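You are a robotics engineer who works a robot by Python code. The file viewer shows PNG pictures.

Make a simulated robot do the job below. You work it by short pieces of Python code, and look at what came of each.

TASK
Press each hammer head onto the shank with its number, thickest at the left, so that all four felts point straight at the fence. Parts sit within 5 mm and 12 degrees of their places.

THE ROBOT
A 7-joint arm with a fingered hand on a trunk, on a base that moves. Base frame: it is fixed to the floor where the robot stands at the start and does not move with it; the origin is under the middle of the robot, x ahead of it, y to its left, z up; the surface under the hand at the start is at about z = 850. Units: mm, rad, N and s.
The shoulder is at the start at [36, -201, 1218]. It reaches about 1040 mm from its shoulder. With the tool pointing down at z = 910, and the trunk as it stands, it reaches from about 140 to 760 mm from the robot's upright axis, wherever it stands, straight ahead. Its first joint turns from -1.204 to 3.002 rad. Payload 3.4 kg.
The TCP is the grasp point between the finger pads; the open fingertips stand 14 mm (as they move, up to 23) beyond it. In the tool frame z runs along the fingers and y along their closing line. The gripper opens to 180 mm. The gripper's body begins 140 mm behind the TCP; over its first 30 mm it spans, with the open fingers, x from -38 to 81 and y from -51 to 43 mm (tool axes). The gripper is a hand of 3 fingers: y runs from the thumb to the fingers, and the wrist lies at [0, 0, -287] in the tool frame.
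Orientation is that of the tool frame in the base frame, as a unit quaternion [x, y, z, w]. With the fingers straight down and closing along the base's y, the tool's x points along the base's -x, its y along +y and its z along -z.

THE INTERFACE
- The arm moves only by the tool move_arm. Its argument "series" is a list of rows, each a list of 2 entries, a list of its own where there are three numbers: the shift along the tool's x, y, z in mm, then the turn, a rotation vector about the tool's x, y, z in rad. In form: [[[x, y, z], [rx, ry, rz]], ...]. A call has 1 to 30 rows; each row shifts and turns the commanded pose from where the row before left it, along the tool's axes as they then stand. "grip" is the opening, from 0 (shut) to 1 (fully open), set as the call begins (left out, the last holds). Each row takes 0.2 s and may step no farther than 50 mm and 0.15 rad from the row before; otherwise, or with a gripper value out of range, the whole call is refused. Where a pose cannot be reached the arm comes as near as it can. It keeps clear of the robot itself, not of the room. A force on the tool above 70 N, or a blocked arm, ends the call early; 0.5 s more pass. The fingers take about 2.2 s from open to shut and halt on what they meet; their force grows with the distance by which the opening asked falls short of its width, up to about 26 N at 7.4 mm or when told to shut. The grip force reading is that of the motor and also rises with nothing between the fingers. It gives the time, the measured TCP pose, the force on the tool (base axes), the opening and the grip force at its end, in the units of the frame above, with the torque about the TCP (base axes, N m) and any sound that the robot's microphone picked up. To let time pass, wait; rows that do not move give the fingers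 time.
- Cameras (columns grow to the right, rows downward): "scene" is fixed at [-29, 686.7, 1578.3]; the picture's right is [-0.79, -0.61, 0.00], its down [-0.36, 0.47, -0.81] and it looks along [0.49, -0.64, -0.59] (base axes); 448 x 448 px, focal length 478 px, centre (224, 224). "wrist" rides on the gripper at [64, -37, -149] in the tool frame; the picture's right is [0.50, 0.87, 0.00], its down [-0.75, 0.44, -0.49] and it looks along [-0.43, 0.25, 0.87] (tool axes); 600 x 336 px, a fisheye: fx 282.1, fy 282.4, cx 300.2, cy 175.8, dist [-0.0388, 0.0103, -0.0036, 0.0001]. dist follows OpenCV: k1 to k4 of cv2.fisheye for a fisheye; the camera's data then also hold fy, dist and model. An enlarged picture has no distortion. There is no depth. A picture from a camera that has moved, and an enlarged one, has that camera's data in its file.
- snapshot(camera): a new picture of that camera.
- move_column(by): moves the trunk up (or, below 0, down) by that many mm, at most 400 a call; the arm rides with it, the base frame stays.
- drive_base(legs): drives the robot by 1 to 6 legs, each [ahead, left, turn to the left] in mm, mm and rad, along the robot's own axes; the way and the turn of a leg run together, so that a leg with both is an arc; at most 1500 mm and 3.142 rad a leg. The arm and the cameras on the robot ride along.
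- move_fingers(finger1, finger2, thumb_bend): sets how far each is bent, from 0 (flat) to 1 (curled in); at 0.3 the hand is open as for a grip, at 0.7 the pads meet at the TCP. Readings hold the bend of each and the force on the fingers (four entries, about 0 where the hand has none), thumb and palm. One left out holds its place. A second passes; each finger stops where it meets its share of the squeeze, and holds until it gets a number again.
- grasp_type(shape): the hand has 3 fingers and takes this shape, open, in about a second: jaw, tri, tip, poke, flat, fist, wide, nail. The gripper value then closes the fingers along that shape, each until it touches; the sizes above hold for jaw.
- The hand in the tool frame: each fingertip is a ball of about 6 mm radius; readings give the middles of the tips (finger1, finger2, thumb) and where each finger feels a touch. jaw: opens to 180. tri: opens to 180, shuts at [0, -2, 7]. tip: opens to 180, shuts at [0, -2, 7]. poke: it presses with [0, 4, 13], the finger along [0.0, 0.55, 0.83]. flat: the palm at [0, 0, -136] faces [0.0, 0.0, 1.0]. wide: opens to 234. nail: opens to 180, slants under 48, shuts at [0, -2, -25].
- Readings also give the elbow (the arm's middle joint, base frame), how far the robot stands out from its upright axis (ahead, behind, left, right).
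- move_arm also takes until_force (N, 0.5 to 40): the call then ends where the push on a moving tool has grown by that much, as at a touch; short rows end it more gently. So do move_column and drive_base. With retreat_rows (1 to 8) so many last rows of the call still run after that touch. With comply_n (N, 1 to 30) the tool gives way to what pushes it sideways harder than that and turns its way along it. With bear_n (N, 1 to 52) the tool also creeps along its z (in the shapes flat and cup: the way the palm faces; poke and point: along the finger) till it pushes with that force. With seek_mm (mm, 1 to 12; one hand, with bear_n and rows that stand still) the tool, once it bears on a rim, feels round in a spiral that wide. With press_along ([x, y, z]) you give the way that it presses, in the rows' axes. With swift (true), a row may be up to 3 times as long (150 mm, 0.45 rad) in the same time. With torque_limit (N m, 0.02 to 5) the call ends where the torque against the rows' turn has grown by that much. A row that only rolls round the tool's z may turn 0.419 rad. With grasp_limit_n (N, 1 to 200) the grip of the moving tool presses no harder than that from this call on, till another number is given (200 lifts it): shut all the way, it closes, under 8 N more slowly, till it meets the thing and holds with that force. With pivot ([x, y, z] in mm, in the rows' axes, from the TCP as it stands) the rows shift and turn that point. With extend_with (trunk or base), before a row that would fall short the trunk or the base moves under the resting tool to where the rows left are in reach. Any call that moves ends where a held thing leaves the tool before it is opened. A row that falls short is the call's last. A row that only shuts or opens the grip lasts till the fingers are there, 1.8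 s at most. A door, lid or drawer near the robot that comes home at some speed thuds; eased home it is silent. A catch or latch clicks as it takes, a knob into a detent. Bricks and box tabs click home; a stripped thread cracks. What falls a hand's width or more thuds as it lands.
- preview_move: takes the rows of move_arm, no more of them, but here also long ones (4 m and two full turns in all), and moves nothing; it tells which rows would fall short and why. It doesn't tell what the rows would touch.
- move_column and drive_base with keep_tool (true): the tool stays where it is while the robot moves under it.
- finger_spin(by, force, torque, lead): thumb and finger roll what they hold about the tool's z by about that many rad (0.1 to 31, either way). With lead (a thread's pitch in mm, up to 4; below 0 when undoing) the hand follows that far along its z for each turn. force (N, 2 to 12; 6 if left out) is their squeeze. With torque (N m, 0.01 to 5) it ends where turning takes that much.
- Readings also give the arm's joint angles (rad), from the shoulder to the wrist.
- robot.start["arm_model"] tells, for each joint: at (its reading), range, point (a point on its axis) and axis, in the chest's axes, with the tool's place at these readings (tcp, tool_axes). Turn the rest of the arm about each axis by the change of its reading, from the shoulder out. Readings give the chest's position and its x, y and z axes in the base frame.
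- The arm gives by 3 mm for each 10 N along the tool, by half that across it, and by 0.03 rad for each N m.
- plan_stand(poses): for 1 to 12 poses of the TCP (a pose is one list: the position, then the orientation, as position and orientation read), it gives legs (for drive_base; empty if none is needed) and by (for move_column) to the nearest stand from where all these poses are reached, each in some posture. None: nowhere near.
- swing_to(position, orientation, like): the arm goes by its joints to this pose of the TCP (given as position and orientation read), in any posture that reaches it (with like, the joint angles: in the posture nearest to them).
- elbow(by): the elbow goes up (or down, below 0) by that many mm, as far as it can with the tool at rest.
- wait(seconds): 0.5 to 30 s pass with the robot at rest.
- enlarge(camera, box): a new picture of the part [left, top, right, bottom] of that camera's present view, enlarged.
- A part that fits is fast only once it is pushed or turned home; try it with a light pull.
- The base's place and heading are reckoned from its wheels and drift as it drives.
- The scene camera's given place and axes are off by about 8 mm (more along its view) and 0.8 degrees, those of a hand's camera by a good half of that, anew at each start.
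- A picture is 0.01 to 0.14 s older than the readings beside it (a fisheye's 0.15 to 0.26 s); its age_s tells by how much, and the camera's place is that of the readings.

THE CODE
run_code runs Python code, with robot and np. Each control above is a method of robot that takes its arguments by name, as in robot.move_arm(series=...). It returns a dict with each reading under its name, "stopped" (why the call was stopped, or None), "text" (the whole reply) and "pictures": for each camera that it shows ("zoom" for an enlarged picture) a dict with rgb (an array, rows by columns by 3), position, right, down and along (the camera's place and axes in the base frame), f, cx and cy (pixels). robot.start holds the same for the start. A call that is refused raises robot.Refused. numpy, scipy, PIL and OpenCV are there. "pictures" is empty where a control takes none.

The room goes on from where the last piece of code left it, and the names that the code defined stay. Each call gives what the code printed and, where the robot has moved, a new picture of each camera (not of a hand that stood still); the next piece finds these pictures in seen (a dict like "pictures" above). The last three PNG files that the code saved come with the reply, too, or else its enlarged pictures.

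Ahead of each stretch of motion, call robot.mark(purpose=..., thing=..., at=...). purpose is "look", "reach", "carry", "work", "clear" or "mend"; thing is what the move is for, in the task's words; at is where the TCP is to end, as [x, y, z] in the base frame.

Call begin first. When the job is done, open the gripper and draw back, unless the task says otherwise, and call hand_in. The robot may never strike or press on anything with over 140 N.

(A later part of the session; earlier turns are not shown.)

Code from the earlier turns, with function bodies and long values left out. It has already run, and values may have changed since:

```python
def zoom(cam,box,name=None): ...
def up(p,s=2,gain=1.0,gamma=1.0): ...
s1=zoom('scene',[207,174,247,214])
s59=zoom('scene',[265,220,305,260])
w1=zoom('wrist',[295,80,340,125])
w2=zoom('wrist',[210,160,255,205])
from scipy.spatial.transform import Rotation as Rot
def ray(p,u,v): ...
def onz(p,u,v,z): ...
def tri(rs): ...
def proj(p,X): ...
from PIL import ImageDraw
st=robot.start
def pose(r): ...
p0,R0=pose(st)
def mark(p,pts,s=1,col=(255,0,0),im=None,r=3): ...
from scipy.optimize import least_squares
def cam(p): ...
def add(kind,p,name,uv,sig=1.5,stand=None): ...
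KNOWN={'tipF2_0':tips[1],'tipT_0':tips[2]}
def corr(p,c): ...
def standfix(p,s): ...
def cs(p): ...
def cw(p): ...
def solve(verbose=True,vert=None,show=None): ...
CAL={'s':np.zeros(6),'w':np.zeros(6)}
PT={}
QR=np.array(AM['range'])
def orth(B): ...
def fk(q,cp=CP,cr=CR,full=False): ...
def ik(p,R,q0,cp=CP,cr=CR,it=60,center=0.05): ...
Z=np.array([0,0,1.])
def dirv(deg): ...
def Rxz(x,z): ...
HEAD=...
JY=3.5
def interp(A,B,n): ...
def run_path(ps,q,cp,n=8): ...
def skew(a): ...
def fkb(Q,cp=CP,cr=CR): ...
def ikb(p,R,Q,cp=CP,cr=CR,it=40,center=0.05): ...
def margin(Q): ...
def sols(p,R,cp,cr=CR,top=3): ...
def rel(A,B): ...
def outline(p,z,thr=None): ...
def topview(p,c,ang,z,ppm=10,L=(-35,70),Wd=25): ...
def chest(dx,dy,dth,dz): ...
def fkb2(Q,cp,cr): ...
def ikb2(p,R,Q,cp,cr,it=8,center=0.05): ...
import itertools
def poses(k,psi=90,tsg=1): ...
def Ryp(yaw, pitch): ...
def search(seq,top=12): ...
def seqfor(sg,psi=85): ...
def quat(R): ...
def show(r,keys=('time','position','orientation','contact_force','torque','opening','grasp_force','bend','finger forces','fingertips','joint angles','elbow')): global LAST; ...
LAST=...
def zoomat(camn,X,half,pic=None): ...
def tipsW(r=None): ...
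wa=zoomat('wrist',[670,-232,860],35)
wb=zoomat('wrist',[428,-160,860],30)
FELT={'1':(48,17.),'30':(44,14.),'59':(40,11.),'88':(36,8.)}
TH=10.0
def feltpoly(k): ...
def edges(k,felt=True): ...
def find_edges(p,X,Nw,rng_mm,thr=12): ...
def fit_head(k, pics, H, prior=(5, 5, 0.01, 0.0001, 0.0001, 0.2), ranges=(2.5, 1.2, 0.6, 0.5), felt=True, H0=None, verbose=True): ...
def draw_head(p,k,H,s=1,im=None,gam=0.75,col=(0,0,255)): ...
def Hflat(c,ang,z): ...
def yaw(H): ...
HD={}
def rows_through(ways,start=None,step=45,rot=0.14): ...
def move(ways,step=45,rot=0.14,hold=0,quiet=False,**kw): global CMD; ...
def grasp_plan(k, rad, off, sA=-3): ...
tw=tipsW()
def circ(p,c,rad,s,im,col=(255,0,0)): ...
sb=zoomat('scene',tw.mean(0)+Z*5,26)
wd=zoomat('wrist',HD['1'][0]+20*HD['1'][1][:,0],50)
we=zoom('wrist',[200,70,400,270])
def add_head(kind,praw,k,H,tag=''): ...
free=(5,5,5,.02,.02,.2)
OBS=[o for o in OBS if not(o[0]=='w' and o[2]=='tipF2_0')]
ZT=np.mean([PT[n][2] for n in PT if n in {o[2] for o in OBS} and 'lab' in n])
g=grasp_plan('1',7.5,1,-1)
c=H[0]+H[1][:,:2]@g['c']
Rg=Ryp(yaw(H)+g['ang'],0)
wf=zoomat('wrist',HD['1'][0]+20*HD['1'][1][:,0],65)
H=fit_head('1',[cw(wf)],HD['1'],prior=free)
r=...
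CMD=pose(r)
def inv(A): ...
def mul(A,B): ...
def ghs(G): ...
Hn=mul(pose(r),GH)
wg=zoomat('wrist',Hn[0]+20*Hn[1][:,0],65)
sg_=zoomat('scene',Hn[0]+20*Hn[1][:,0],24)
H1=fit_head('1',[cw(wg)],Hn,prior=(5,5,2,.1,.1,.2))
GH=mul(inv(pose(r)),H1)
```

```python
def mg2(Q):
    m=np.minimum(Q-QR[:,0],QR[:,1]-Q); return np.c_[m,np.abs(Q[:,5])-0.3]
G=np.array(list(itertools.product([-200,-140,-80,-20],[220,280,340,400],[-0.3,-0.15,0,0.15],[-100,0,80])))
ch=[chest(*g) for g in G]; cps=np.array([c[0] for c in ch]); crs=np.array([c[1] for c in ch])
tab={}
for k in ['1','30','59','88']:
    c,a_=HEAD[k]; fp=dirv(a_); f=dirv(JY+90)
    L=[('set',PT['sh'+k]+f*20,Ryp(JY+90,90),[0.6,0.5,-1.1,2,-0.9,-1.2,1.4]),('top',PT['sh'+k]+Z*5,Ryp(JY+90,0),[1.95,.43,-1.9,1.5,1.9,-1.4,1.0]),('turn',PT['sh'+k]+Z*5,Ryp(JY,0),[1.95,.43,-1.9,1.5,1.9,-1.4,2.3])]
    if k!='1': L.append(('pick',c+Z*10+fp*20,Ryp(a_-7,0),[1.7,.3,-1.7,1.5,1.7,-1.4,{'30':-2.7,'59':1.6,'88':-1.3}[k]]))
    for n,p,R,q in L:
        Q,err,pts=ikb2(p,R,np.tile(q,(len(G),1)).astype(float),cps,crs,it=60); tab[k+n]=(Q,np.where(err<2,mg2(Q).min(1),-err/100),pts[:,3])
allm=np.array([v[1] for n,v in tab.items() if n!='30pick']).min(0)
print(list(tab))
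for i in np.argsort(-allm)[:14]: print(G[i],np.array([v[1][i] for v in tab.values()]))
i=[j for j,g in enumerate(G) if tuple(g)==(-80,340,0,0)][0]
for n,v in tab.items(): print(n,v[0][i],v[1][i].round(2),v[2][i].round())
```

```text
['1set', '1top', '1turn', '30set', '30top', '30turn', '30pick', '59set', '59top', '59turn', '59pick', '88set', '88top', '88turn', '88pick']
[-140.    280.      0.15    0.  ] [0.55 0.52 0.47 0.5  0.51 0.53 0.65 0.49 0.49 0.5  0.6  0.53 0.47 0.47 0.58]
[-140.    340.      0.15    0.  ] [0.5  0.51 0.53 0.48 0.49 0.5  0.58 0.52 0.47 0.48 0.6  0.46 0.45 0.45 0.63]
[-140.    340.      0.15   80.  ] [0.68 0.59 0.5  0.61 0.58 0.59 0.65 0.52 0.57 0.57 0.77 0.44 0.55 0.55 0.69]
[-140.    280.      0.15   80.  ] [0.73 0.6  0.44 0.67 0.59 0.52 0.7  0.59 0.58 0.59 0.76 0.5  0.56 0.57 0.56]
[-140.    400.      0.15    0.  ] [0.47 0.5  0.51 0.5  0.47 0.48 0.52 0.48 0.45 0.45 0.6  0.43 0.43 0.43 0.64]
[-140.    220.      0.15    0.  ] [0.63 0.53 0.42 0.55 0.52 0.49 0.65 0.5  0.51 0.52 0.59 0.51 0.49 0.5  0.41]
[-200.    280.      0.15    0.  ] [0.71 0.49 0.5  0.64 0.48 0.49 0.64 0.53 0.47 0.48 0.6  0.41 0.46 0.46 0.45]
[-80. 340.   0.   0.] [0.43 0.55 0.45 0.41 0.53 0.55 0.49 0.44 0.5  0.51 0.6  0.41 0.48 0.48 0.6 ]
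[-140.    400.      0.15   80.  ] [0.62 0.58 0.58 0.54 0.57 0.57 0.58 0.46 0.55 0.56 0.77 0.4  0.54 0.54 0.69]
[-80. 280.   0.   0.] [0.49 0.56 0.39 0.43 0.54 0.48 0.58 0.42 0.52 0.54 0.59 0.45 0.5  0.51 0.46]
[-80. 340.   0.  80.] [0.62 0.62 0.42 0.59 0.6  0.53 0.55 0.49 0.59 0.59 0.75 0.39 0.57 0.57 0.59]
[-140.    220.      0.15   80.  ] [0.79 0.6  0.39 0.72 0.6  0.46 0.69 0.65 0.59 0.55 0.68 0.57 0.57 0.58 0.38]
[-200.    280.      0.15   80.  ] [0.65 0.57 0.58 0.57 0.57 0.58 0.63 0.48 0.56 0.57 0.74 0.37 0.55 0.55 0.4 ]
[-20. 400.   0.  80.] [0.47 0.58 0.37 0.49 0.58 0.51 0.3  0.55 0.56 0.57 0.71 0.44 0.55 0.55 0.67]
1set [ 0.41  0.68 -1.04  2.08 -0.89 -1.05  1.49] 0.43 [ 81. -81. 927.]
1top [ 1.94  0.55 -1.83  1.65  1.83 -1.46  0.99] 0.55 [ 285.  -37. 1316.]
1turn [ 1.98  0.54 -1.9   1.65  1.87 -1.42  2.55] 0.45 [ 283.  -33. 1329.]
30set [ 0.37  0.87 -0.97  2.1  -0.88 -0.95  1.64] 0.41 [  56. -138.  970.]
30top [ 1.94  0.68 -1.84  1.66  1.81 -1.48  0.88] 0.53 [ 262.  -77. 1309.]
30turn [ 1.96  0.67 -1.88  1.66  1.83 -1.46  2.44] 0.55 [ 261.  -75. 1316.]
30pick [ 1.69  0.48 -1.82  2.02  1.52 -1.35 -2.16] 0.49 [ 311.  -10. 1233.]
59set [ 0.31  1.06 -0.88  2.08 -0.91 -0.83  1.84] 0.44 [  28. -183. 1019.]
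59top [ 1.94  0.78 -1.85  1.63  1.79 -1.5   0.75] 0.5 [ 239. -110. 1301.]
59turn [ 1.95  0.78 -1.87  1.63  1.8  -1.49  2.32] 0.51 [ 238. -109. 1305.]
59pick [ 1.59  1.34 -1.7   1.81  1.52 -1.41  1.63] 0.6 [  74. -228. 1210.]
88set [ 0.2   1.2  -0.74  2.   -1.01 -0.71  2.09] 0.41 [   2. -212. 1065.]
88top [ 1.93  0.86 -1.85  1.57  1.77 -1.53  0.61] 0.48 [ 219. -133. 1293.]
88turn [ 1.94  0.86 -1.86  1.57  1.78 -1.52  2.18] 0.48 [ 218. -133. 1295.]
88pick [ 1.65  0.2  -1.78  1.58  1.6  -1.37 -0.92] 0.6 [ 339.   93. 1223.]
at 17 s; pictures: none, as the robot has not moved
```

```python
def Hset(top,psi,h):  # head frame with the bore's mouth h above the shank's top
    f=dirv(JY+psi); l=-Z; return np.array(top)+Z*(6+h),np.array([f,l,np.cross(f,l)]).T
def tool_for(H,G): return mul(H,inv(G))
def spline_ways(ctrl,R0_,R1_,n,rs=(0,1)):
    # Bezier through control points, orientation eased between rs
    from math import comb
    ctrl=np.array(ctrl,float); m=len(ctrl)-1; rv=Rot.from_matrix(R1_@R0_.T).as_rotvec(); out=[]
    for t in np.linspace(0,1,n+1)[1:]:
        p=sum(comb(m,i)*t**i*(1-t)**(m-i)*ctrl[i] for i in range(m+1)); s=np.clip((t-rs[0])/(rs[1]-rs[0]),0,1)
        out.append((p,Rot.from_rotvec(rv*s).as_matrix()@R0_))
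    return out
def preview(ways,**kw):
    rows=rows_through(ways,**kw); r=robot.preview_move(series=rows); print(len(rows),'rows:',r['text']); return r
D=np.array([-100,300,0.])
Ts=tool_for(Hset(PT['sh1'],90,95),GH); print(Ts)
ways=spline_ways([CMD[0],CMD[0]+np.array([-10,10,170]),Ts[0]-D+np.array([-10,0,0])],CMD[1],Ts[1],16,(0.1,1))
r=preview(ways)
q=np.array(LAST['joint angles'])[None]
for P in ways:
    q,err,pts=ikb(P[0],P[1],q,np.array(LAST['chest position']),orth(np.array(LAST['chest axes']).T),it=8); print(P[0].round(),q[0],pts[0,3].round(),err.round(1))
```

```text
(array([ 534.94,  245.03, 1097.04]), array([[-0.08, -0.  ,  1.  ],
       [ 0.99, -0.15,  0.08],
       [ 0.15,  0.99,  0.02]]))
16 rows: every row is in reach
fingertips at the last pose, as now bent (base frame): [[631.0, -38.0, 1115.0], [634.0, -69.0, 1105.0], [633.0, -52.0, 1075.0]]
[ 675. -225.  919.] [ 1.8   0.63 -1.91  1.48  1.74 -1.36  1.11] [ 361. -406. 1276.] [0.]
[ 673. -222.  939.] [ 1.82  0.67 -1.89  1.55  1.7  -1.36  1.15] [ 353. -416. 1283.] [0.]
[ 671. -217.  958.] [ 1.85  0.74 -1.88  1.7   1.59 -1.31  1.24] [ 336. -438. 1289.] [0.]
[ 669. -212.  975.] [ 1.86  0.8  -1.87  1.83  1.47 -1.27  1.33] [ 321. -455. 1290.] [0.]
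[ 667. -205.  991.] [ 1.86  0.85 -1.86  1.95  1.33 -1.25  1.42] [ 308. -470. 1288.] [0.]
[ 664. -198. 1006.] [ 1.85  0.89 -1.85  2.05  1.19 -1.24  1.5 ] [ 297. -481. 1282.] [0.]
[ 661. -189. 1020.] [ 1.83  0.92 -1.84  2.14  1.03 -1.24  1.58] [ 290. -490. 1274.] [0.]
[ 658. -179. 1033.] [ 1.79  0.94 -1.83  2.22  0.87 -1.25  1.66] [ 285. -495. 1264.] [0.]
[ 655. -167. 1045.] [ 1.75  0.95 -1.83  2.28  0.7  -1.27  1.73] [ 283. -498. 1253.] [0.]
[ 651. -155. 1056.] [ 1.69  0.95 -1.83  2.33  0.52 -1.3   1.8 ] [ 284. -498. 1239.] [0.]
[ 648. -141. 1066.] [ 1.63  0.94 -1.83  2.36  0.33 -1.34  1.85] [ 288. -495. 1224.] [0.]
[ 644. -126. 1074.] [ 1.56  0.92 -1.84  2.37  0.15 -1.38  1.89] [ 294. -488. 1206.] [0.]
[ 639. -110. 1081.] [ 1.49  0.88 -1.84  2.37 -0.03 -1.43  1.92] [ 301. -479. 1186.] [0.]
[ 635.  -93. 1088.] [ 1.41  0.84 -1.84  2.34 -0.21 -1.47  1.93] [ 309. -467. 1164.] [0.]
[ 630.  -75. 1093.] [ 1.34  0.79 -1.83  2.3  -0.38 -1.5   1.93] [ 316. -453. 1139.] [0.]
[ 625.  -55. 1097.] [ 1.26  0.73 -1.82  2.24 -0.55 -1.52  1.92] [ 320. -436. 1114.] [0.]
at 17 s; pictures: scene, wrist
```

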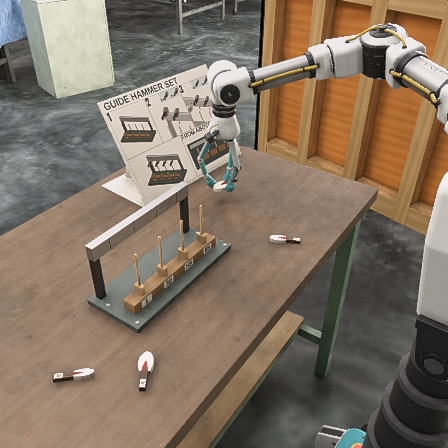

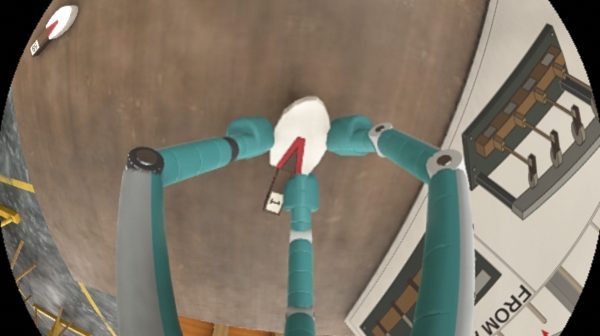

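```python
r=move(ways,hold=2)
def inhand(k,G,s=1.5,name='a.png',prior=(3,3,2,.06,.06,.15),half=62):
    Hn=mul(pose(LAST),G); w=zoomat('wrist',Hn[0]+18*Hn[1][:,0],half,pic=robot.snapshot(camera='wrist')['pictures']['wrist'])
    H=fit_head(k,[cw(w)],Hn,prior=prior); G2=mul(inv(pose(LAST)),H); print(ghs(G2))
    if name: draw_head(cw(w),k,H,s).save(name)
    return G2,H,w
GH,H1,wg=inhand('1',GH)
```

```text
stopped: None | time: 21.3 ; position: [626.1, -56.3, 1099.8] ; orientation: [0.514, 0.479, 0.559, 0.441] ; contact_force: [-0.1, 0.0, -0.1] ; torque: [0.01, -0.02, 0.0] ; opening: 35.3 ; grasp_force: 17.6 ; bend: [0.63, 0.67, 0.61] ; finger forces: [13.2, 15.9, 0.0, 0.0, 21.2, 0.0] ; fingertips: [[20.6, 10.7, 6.1], [-12.1, 5.3, 6.0], [0.0, -25.3, 6.0]] ; joint angles: [1.644, 0.675, -2.173, 2.293, -0.398, -1.628, 2.161] ; elbow: [353.1, -422.8, 1201.1]
  extra {'mean force': [0.26, 0.09, 0.01], 'touch': [[17.5, 8.0, 6.0], [-11.1, 2.7, 6.5], [1.5, -22.6, 5.9]], "joints allow a turn about the tool's z of": [2.618, -5.411]}
fit 1 n [116] rms 0.091 dx [ 1.09  1.2  -1.8 ] [-0.65  0.51  0.37] sd [0.36 0.21 0.59 1.91 0.59 0.13]
origin [-23.79  -1.36  10.51] f [ 0.99 -0.16  0.03] l [-0.16 -0.99 -0.01] u [ 0.03  0.   -1.  ]
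at 21 s; pictures: scene, wrist, a.png
```

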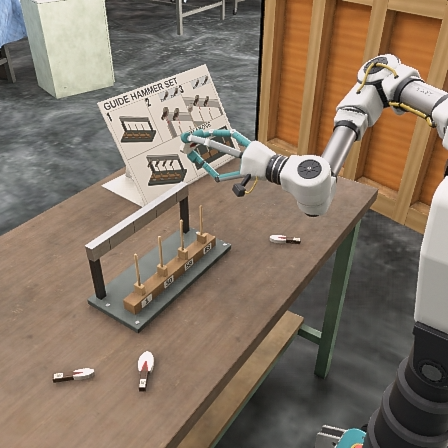

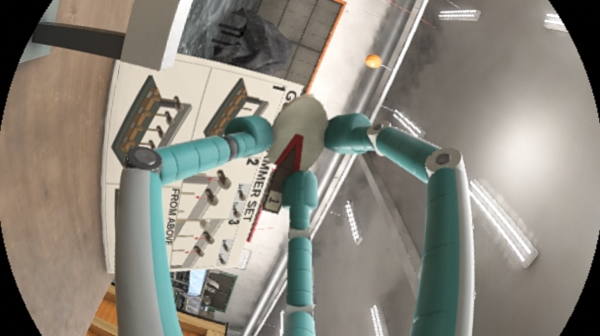

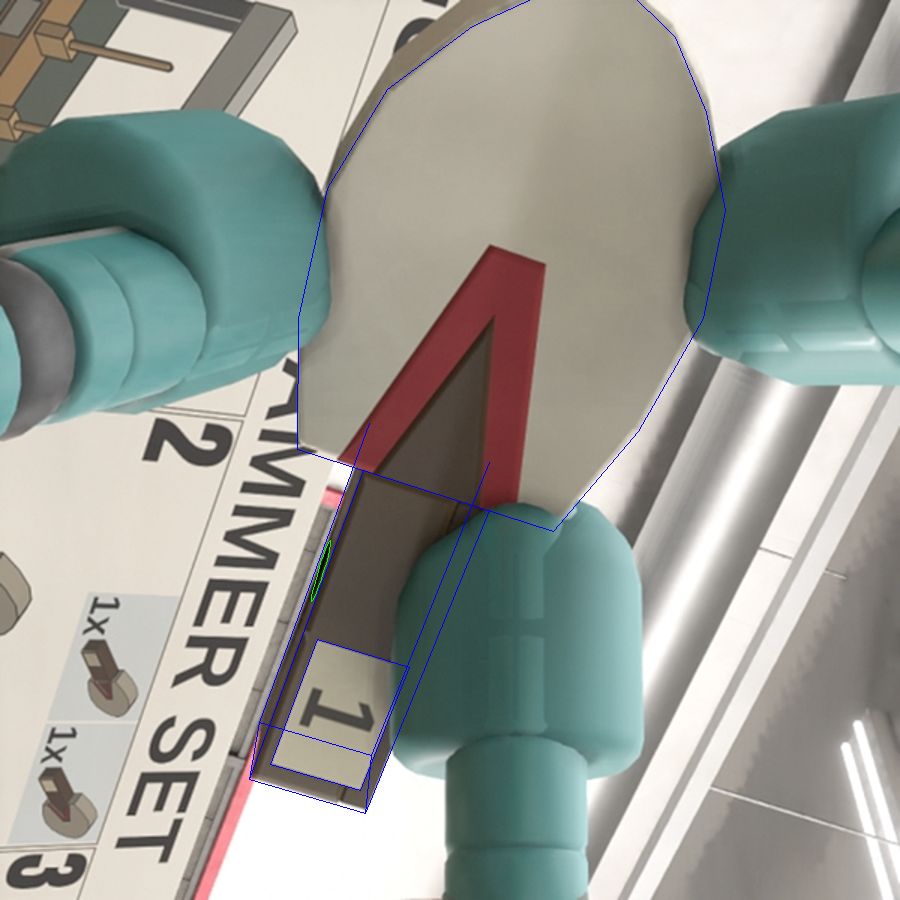

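```python
G3=mul(inv(pose(LAST)),fit_head('1',[cw(wg)],H1,prior=(3,3,2,.06,.06,.15),felt=False)); print(ghs(G3))
sg_=zoomat('scene',H1[0]+15*H1[1][:,0],22); im=draw_head(cs(sg_),'1',H1,2)
for t in tipsW(): circ(cs(sg_),t,6,2,im)
im.save('a.png'); up(sg_,2,1,.75).save('b.png')
```

```text
fit 1 n [94] rms 0.05 dx [0.76 0.09 1.26] [-1.   -0.96  0.26] sd [0.57 0.27 0.95 2.08 0.83 0.18]
origin [-23.02  -1.57   9.26] f [ 0.99 -0.16  0.01] l [-0.16 -0.99  0.01] u [ 0.01 -0.01 -1.  ]
at 21 s; pictures: a.png, b.png
```

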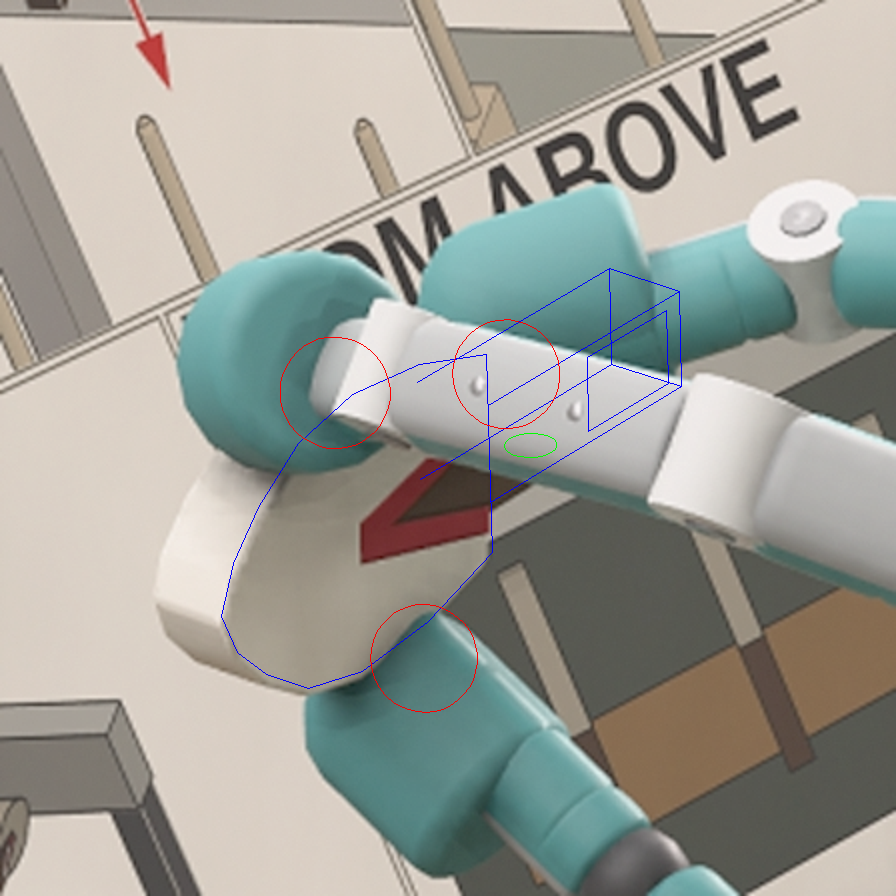

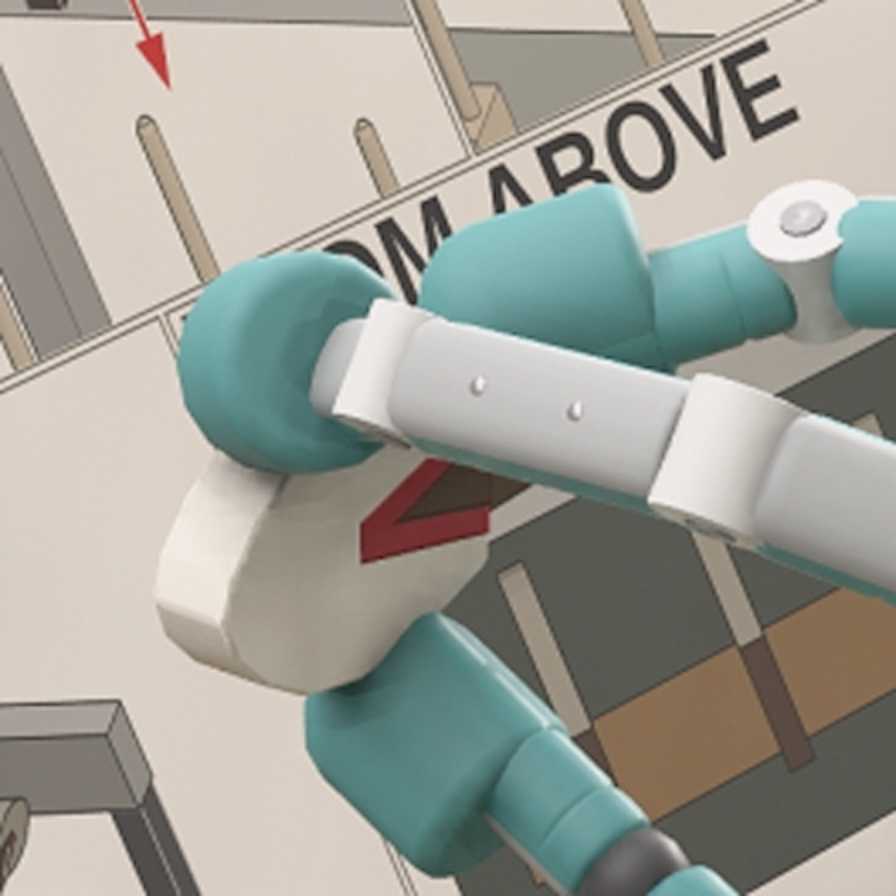

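```python
wp=cw(st['pictures']['wrist']); im=up(wp,2,1.2,.7); d=ImageDraw.Draw(im)
for ox,oy,col in((0,0,(0,255,0)),(-100,300,(255,0,0))):
    c=[(255,237),(255,-237),(-255,-237),(-255,237),(255,237)]
    pts=[np.array([a[0]+(b[0]-a[0])*t+ox,a[1]+(b[1]-a[1])*t+oy,0]) for a,b in zip(c[:-1],c[1:]) for t in np.linspace(0,1,10)]
    d.line([tuple(u) for u in proj(wp,np.array(pts))*2],fill=col)
im.save('a.png')
```

```text
at 21 s; pictures: a.png
```

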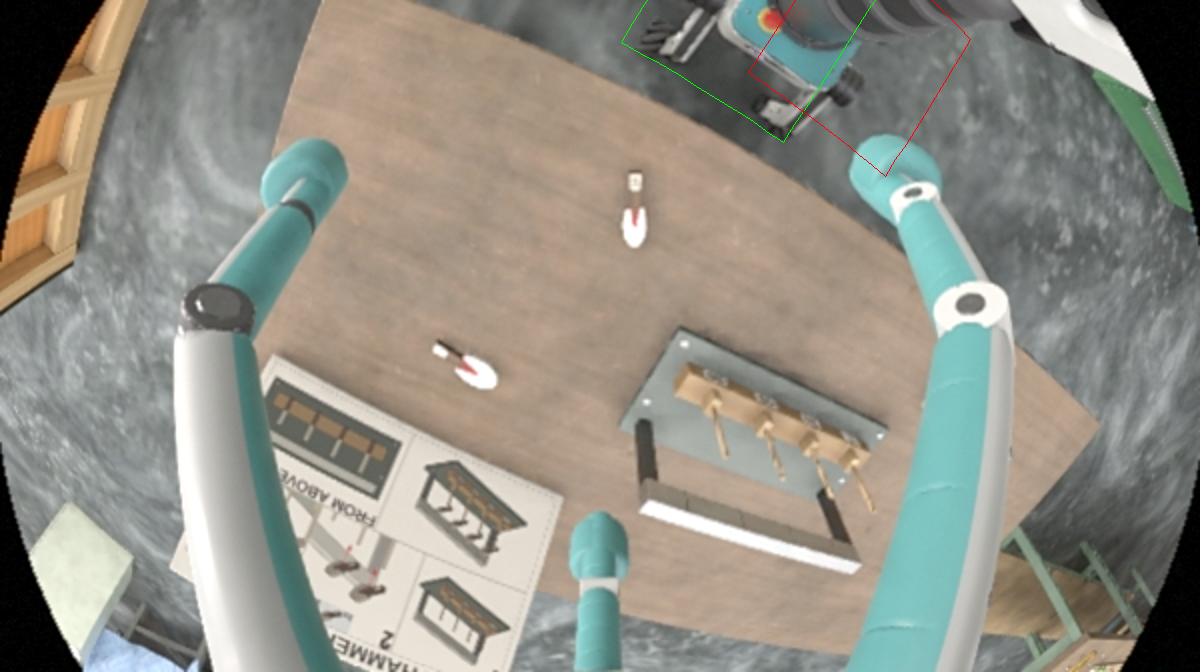

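```python
r=robot.drive_base(legs=[[-99,301,0]]); print(r['text']); LAST=r; CMD=pose(r)
```

```text
time: 24.0
position: [525.9, 239.1, 1100.2]
orientation: [0.514, 0.479, 0.558, 0.442]
contact_force: [-0.3, -0.2, 0.3]
torque: [-0.02, 0.02, 0.03]
opening: 35.6
grasp_force: 22.6
shape: jaw
bend: [0.63, 0.68, 0.61]
finger forces: [17.5, 17.5, 0.0, 0.0, 26.7, 0.0]
fingertips: [[19.2, 9.8, 6.0], [-12.1, 5.3, 5.6], [0.1, -25.4, 5.3]]
touch: [[18.8, 6.6, 5.9], [-9.5, 2.7, 6.8], [1.8, -22.3, 5.6]]
joint angles: [1.644, 0.675, -2.173, 2.295, -0.398, -1.627, 2.161]
elbow: [253.0, -121.9, 1202.4]
trunk travel left (down, up): [-320.0, 222.0]
robot x, y, heading: [-97.4, 301.0, -0.004]
stands out: [643.0, 259.0, 242.0, 507.0]
chest position: [-79.5, 294.5, 1214.1]
chest axes: [[0.9983, -0.0038, -0.0587], [0.004, 1.0, 0.0036], [0.0587, -0.0038, 0.9983]]
at 24 s; pictures: scene, wrist
```

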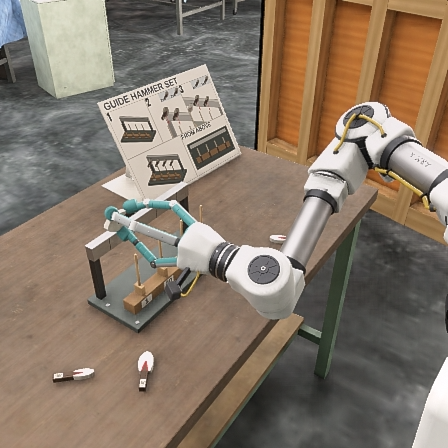

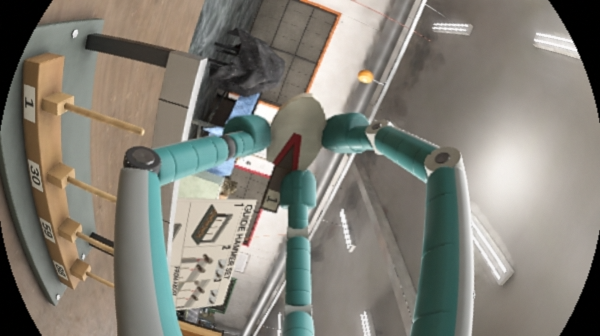

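```python
GH,H1,wg=inhand('1',GH,name=None)
G3=mul(inv(pose(LAST)),fit_head('1',[cw(wg)],H1,prior=(3,3,2,.06,.06,.15),felt=False)); print(ghs(G3))
wj1=zoom('wrist',[40,60,160,180]); wj2=zoom('wrist',[20,150,150,310]); wj3=zoom('wrist',[60,15,220,115])
pts=[PT[n] for n in PT if n[:2] in('sh','ft','bo','fe')]
mark(cw(wj1),pts,1.5).save('a.png'); mark(cw(wj2),pts,1.5).save('b.png'); mark(cw(wj3),pts,1.5).save('c.png')
print(wj1['rgb'].shape,wj2['rgb'].shape,wj3['rgb'].shape)
```

```text
fit 1 n [94] rms 0.05 dx [1.44 2.47 0.83] [-1.26 -1.31 -0.02] sd [0.56 0.26 0.95 2.08 0.82 0.18]
origin [-22.74  -4.02   9.7 ] f [ 0.99 -0.16  0.01] l [-0.16 -0.99  0.02] u [ 0.   -0.02 -1.  ]
fit 1 n [94] rms 0.047 dx [0.22 0.02 0.36] [-0.19 -0.31  0.04] sd [0.58 0.24 0.92 2.06 0.8  0.17]
origin [-22.52  -4.08   9.35] f [ 0.99 -0.16 -0.  ] l [-0.16 -0.99  0.02] u [-0.   -0.02 -1.  ]
(600, 600, 3) (600, 600, 3) (600, 600, 3)
at 24 s; pictures: a.png, b.png, c.png
```

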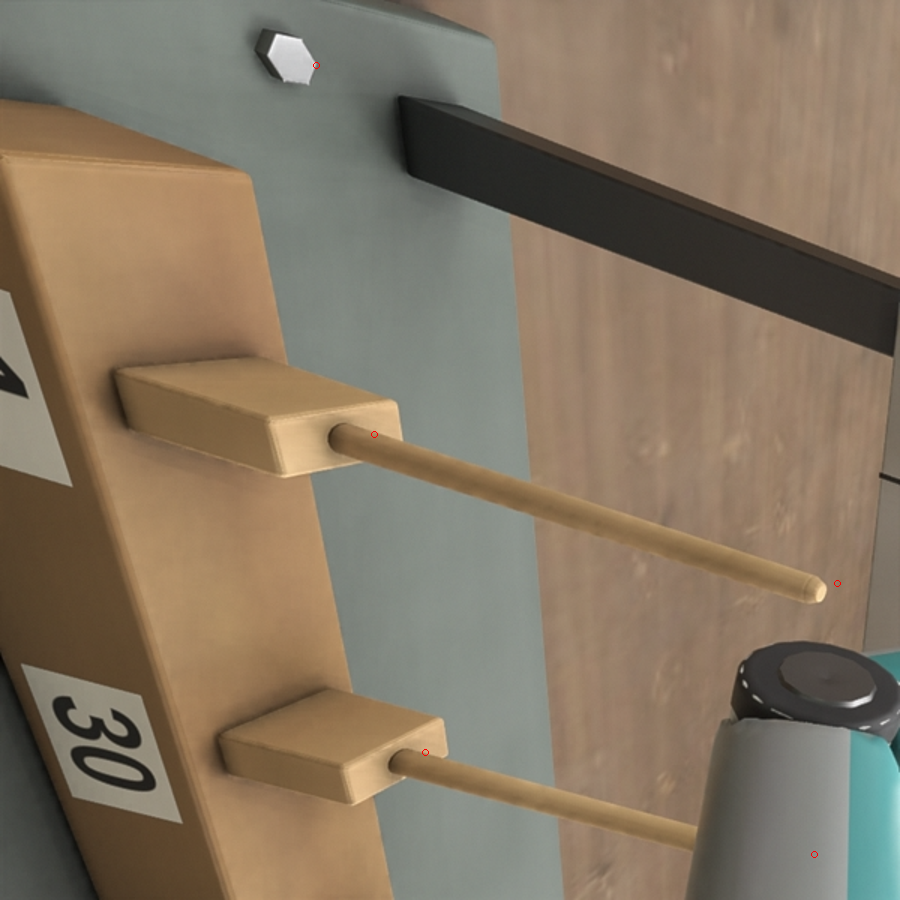

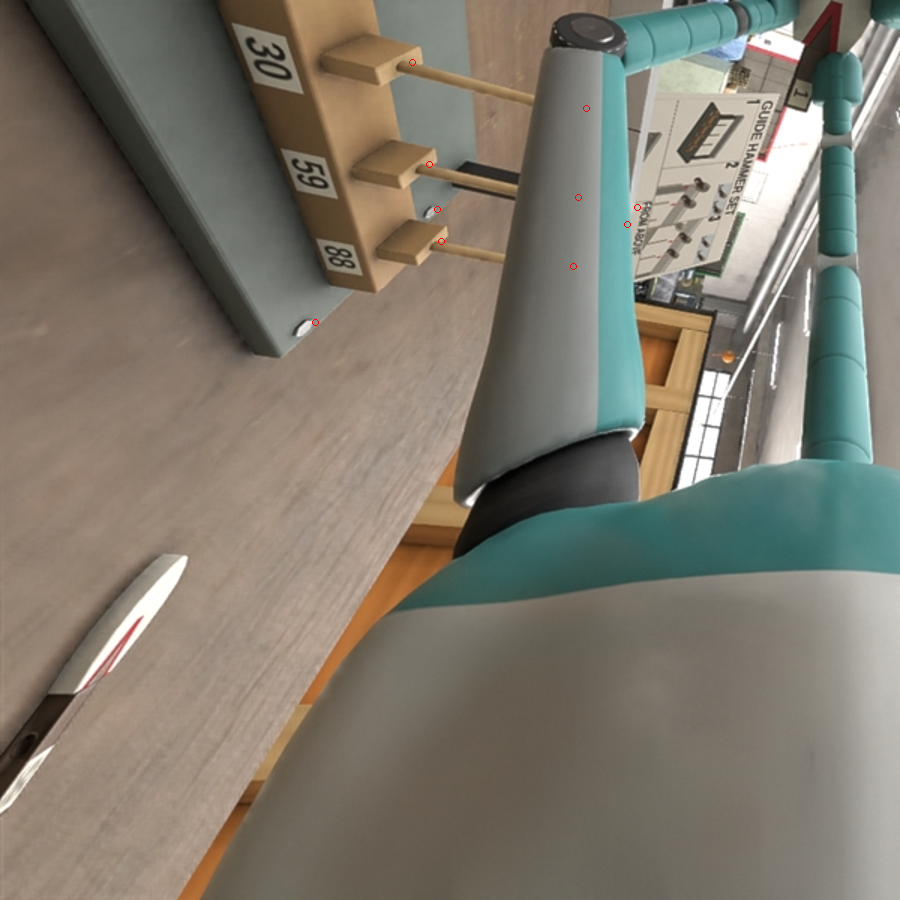

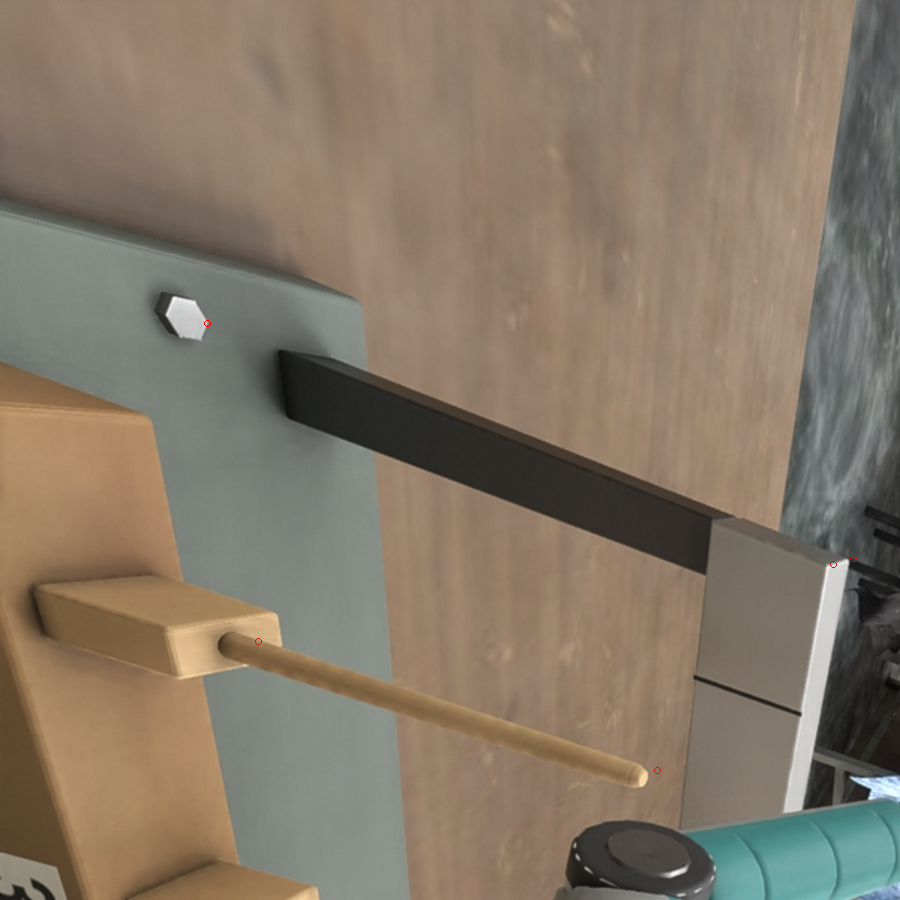

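```python
STAND=1; SF=np.zeros(3)
for n,uv in {'boltFL':(291,59),'ft1':(340,438),'ft30':(400,762),'sh1':(820,591)}.items(): add('w',wj1,n,np.array(uv)/1.5,1.2)
for n,uv in {'boltNR':(305,328),'ft88':(434,245),'ft59':(421,168)}.items(): add('w',wj2,n,np.array(uv)/1.5,1.2)
for n,uv in {'fenceTNL':(828,563),'fenceTFL':(849,560)}.items(): add('w',wj3,n,np.array(uv)/1.5,1.5)
# from here on the frame is the robot's present reckoning; older pictures are shifted by SF
def solve(verbose=True,vert=0.4,show=None):
    global SF
    names=sorted({o[2] for o in OBS}-set(KNOWN))
    for n in names:
        if n not in PT:
            rs=[ray(corr(o[1],CAL[o[0]]),*o[3]) for o in OBS if o[2]==n]; PT[n]=tri(rs)[0]
    x0=np.concatenate([CAL['s'],CAL['w'],SF]+[PT[n] for n in names])
    cams={}
    for o in OBS: cams.setdefault((o[0],o[5] if o[0]=='w' else 0,tuple(o[1]['position']),o[1]['f'],o[1]['cx'],o[1]['cy']),[]).append(o)
    def res(x,det=False):
        C={'s':x[:6],'w':x[6:12]}; sf=x[12:15]; P={n:x[15+3*i:18+3*i] for i,n in enumerate(names)}
        Rz=Rot.from_rotvec([0,0,sf[2]]).as_matrix(); c0=np.array([450,100,0.])
        for n,X in KNOWN.items(): P[n]=X if n.endswith('_S1') else Rz@(X-c0)+c0+np.array([sf[0],sf[1],0])
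        r=[x[:3]/np.array([5,5,9]),x[3:6]/0.009,x[6:9]/3,x[9:12]/0.005,sf/[10,10,.02]]
        D=[]
        for key,os_ in cams.items():
            p=corr(os_[0][1],C[key[0]])
            if key[1]==0: p=standfix(p,sf)
            E=proj(p,np.array([P[o[2]] for o in os_]))-np.array([o[3] for o in os_])
            r.append((E/np.array([o[4] for o in os_])[:,None]).ravel()); D+=[(key[0],o[2],e_,o[4]) for o,e_ in zip(os_,E)]
        for grp,sg in [(['sh1','sh30','sh59','sh88'],.2),(['ft1','ft30','ft59','ft88'],.2),(['boltNL','boltNR','boltFL','boltFR'],.3),(['fenceTNL','fenceTNR','fenceTFL','fenceTFR'],.5)]:
            z=np.array([P[n][2] for n in grp]); r.append((z-z.mean())/sg)
        r.append(np.array([P[n][2]-860 for n in names if 'lab' in n or 'red' in n])/.6)
        for k in('1','30','59','88'): r.append((P['sh'+k]-P['ft'+k])[:2]/vert)
        S=np.array([P['sh'+k] for k in('1','30','59','88')]); r.append(np.diff(S,2,axis=0).ravel()/.2)
        if det: return C,P,D,sf
        return np.concatenate(r)
    so=least_squares(res,x0,x_scale=np.r_[[1,1,1,.002,.002,.002]*2,1,1,.002,np.ones(3*len(names))])
    C,P,D,SF=res(so.x,True); CAL.update(C); PT.update({n:P[n] for n in names})
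    cov=np.linalg.inv(so.jac.T@so.jac)
    if verbose:
        print('cost',so.cost,'SF',SF[:2],np.degrees(SF[2]))
        for k in C: print(k,C[k][:3],np.degrees(C[k][3:]))
        for i,n in enumerate(names):
            if show is None or any(s in n for s in show): print(n,P[n],np.sqrt(np.diag(cov)[15+3*i:18+3*i]))
        print([(k,n,e_.round(1)) for k,n,e_,sg in D if np.abs(e_).max()>1.8*sg])
def cs(p): return standfix(corr(p,CAL['s']),SF)
solve(show=['sh','fence'])
d_=PT['sh1']-PT['sh88']; print(np.degrees(np.arctan2(-d_[0],d_[1])),np.linalg.norm(d_))
GH,H1,wg=inhand('1',GH,name='a.png')
sg_=zoomat('scene',H1[0]+15*H1[1][:,0],24,pic=robot.snapshot(camera='scene')['pictures']['scene']); im=draw_head(cs(sg_),'1',H1,2)
for t in tipsW(): circ(cs(sg_),t,6,2,im)
im.save('b.png')
```

```text
cost 35.15157006976984 SF [-3.68 -0.31] 0.10625432208281435
s [ 1.34 -3.54  0.59] [ 0.61  0.03 -0.41]
w [ 1.5  -1.94 -2.55] [-0.29 -0.31  0.41]
fenceTFL [ 626.8   270.73 1002.36] [0.95 0.53 0.46]
fenceTFR [ 643.98  -28.28 1002.21] [0.87 0.67 0.52]
fenceTNL [ 608.49  269.55 1002.04] [0.93 0.51 0.45]
fenceTNR [ 625.04  -29.74 1001.89] [0.86 0.65 0.51]
sh1 [540.89 221.06 991.99] [0.67 0.39 0.34]
sh30 [545.08 151.03 991.93] [0.63 0.4  0.34]
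sh59 [549.23  80.98 991.88] [0.65 0.45 0.34]
sh88 [553.35  10.93 991.86] [0.75 0.54 0.36]
[('s', 'fenceTNR', array([-0.8, -1.9])), ('w', '1labTip', array([-1.2, -2.8]))]
3.393363651213733 210.49205284213744
fit 1 n [94] rms 0.047 dx [ 0.26 -0.1   0.2 ] [-0.14 -0.35  0.13] sd [0.58 0.24 0.92 2.06 0.8  0.17]
origin [-22.46  -3.96   9.5 ] f [ 0.99 -0.16 -0.  ] l [-0.16 -0.99  0.02] u [-0.   -0.02 -1.  ]
at 24 s; pictures: a.png, b.png
```

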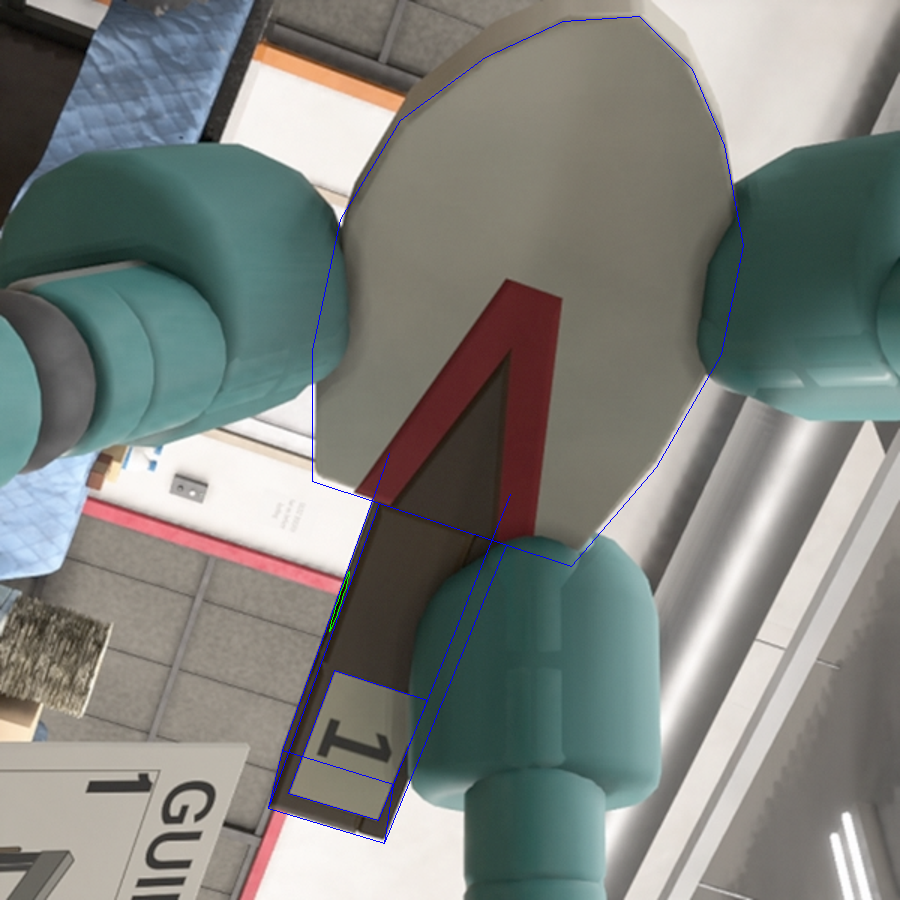

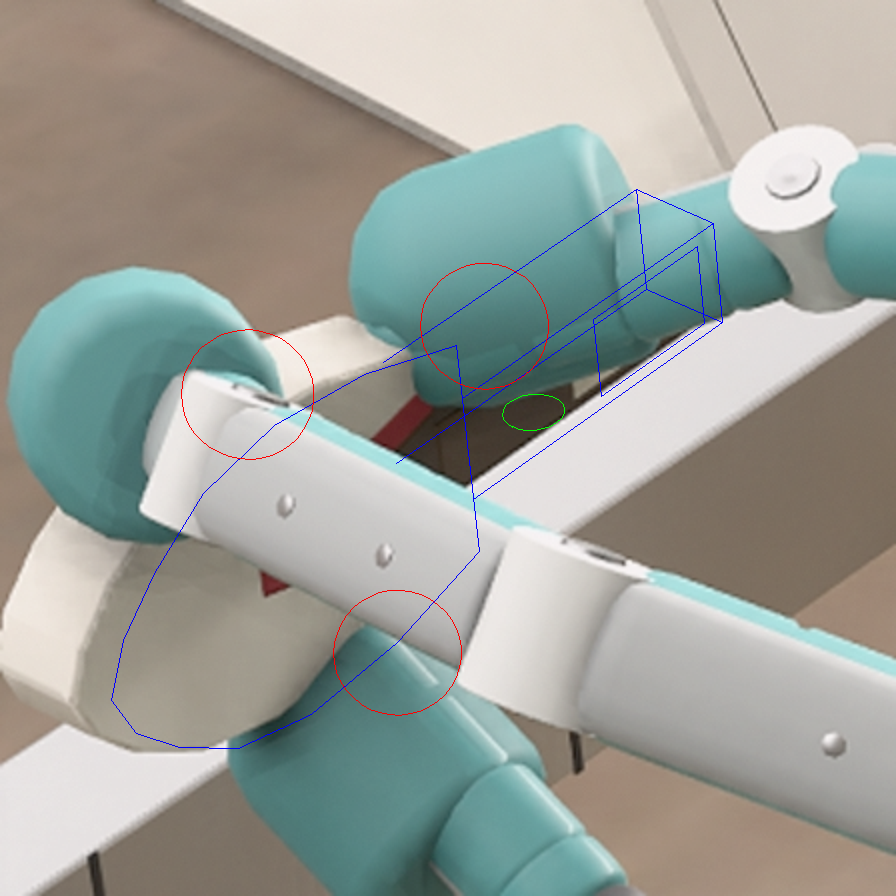

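```python
JY=3.4
Ts=tool_for(Hset(PT['sh1'],90,10),GH)
r=move([(Ts[0]+Z*25,Ts[1])],step=30,quiet=True)
r=move([Ts],step=12,hold=3)
GH,H1,wg=inhand('1',GH,name=None)
def draw_shank(p,top,s,im,L=60):
    d=ImageDraw.Draw(im); v=top-p['position']; v[2]=0; v/=np.linalg.norm(v); a=np.cross(Z,v)
    for sg in(1,-1): d.line([tuple(u) for u in proj(p,np.array([top+a*sg*2.9-Z*2,top+a*sg*2.9-Z*L]))*s],fill=(255,0,0))
    d.line([tuple(u) for u in proj(p,np.array([top+1.7*dirv(t) for t in range(0,361,20)]))*s],fill=(255,0,0)); return im
def both(k,H,top,half=36,shalf=16):
    w=zoomat('wrist',top+Z*4,half); s=zoomat('scene',top+Z*0,shalf)
    draw_shank(cw(w),top,1.5,draw_head(cw(w),k,H,1.5,gam=.6)).save('a.png'); draw_shank(cs(s),top,2,draw_head(cs(s),k,H,2,gam=.6)).save('b.png'); return w,s
seen['wrist']=robot.snapshot(camera='wrist')['pictures']['wrist']
wh,sh=both('1',H1,PT['sh1'],45,26)
```

```text
stopped: None | time: 26.3 ; position: [532.1, 243.1, 1016.4] ; orientation: [0.53, 0.478, 0.546, 0.438] ; contact_force: [1.5, 0.6, -0.6] ; torque: [0.02, 0.03, 0.0] ; opening: 34.9 ; grasp_force: 22.2 ; bend: [0.63, 0.67, 0.61] ; finger forces: [17.2, 18.6, 0.0, 0.0, 27.6, 0.0] ; fingertips: [[19.2, 9.8, 6.0], [-12.1, 5.3, 5.6], [-0.3, -26.0, 6.6]] ; joint angles: [1.454, 0.632, -2.162, 2.154, -0.503, -1.625, 2.199] ; elbow: [253.8, -109.8, 1141.0]
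  extra {'mean force': [0.29, 0.19, -0.41], 'touch': [[19.2, 7.4, 5.3], [-9.8, 2.4, 7.1], [1.2, -23.4, 6.7]], "joints allow a turn about the tool's z of": [2.269, -5.585]}
fit 1 n [97] rms 0.058 dx [-1.68 -0.62  1.07] [-0.01  0.29 -0.16] sd [0.58 0.24 0.92 2.07 0.81 0.16]
origin [-24.03  -3.1    8.42] f [ 0.99 -0.16  0.  ] l [-0.16 -0.99  0.02] u [ 0.   -0.02 -1.  ]
at 26 s; pictures: scene, wrist, a.png, b.png
```

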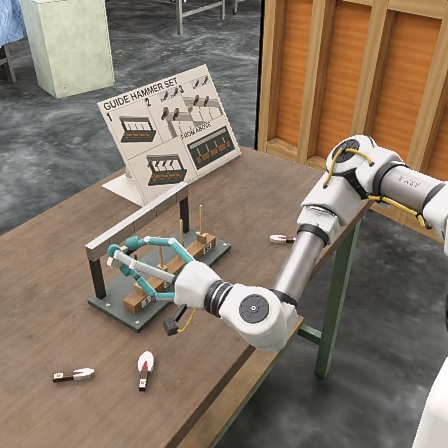

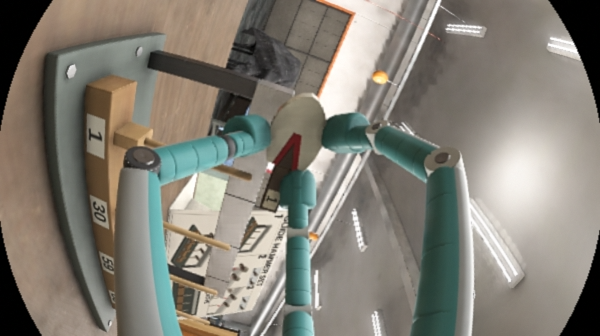

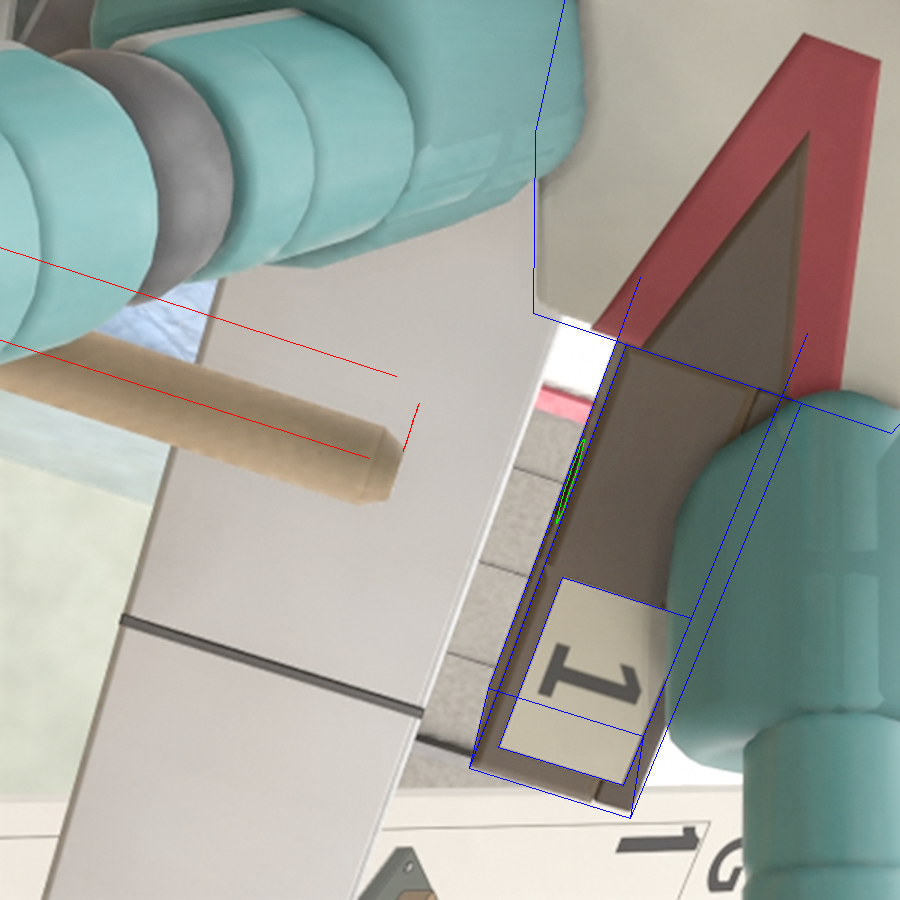

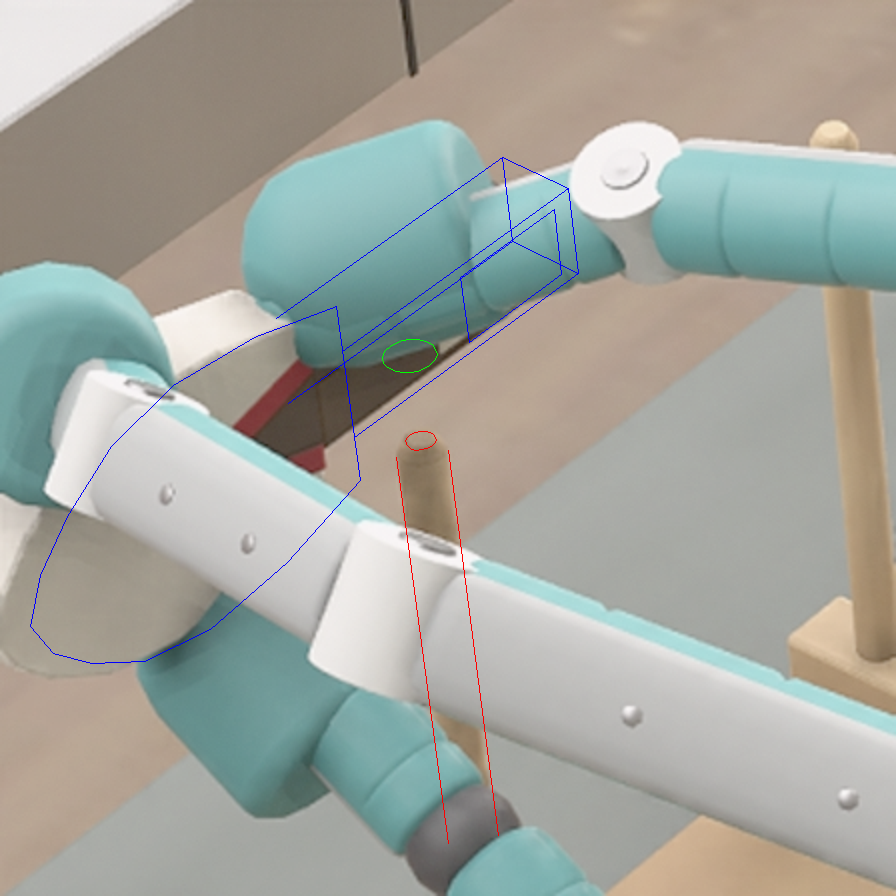

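```python
pts=[PT[n] for n in PT if n[:2] in('sh','ft','bo','fe')]
wk1=zoom('wrist',[170,205,260,335]); wk2=zoom('wrist',[55,30,175,150]); 
mark(cw(wk1),pts,2).save('a.png'); mark(cw(wk2),pts,1.5).save('b.png')
wp=st['pictures']['wrist']; 
def campose(p): return np.array(p['position'],float),orth(np.array([p['right'],p['down'],p['along']]).T)
MOUNT=mul(inv((p0,R0)),campose(wp)); print(MOUNT)
print(mul(campose(wk1),inv(MOUNT))[0],LAST['position'])
```

```text
(array([  64.4 ,  -36.7 , -148.85]), array([[ 0.5 , -0.75, -0.43],
       [ 0.87,  0.43,  0.25],
       [ 0.  , -0.49,  0.87]]))
[ 531.91  242.34 1015.72] [532.1, 243.1, 1016.4]
at 26 s; pictures: a.png, b.png
```

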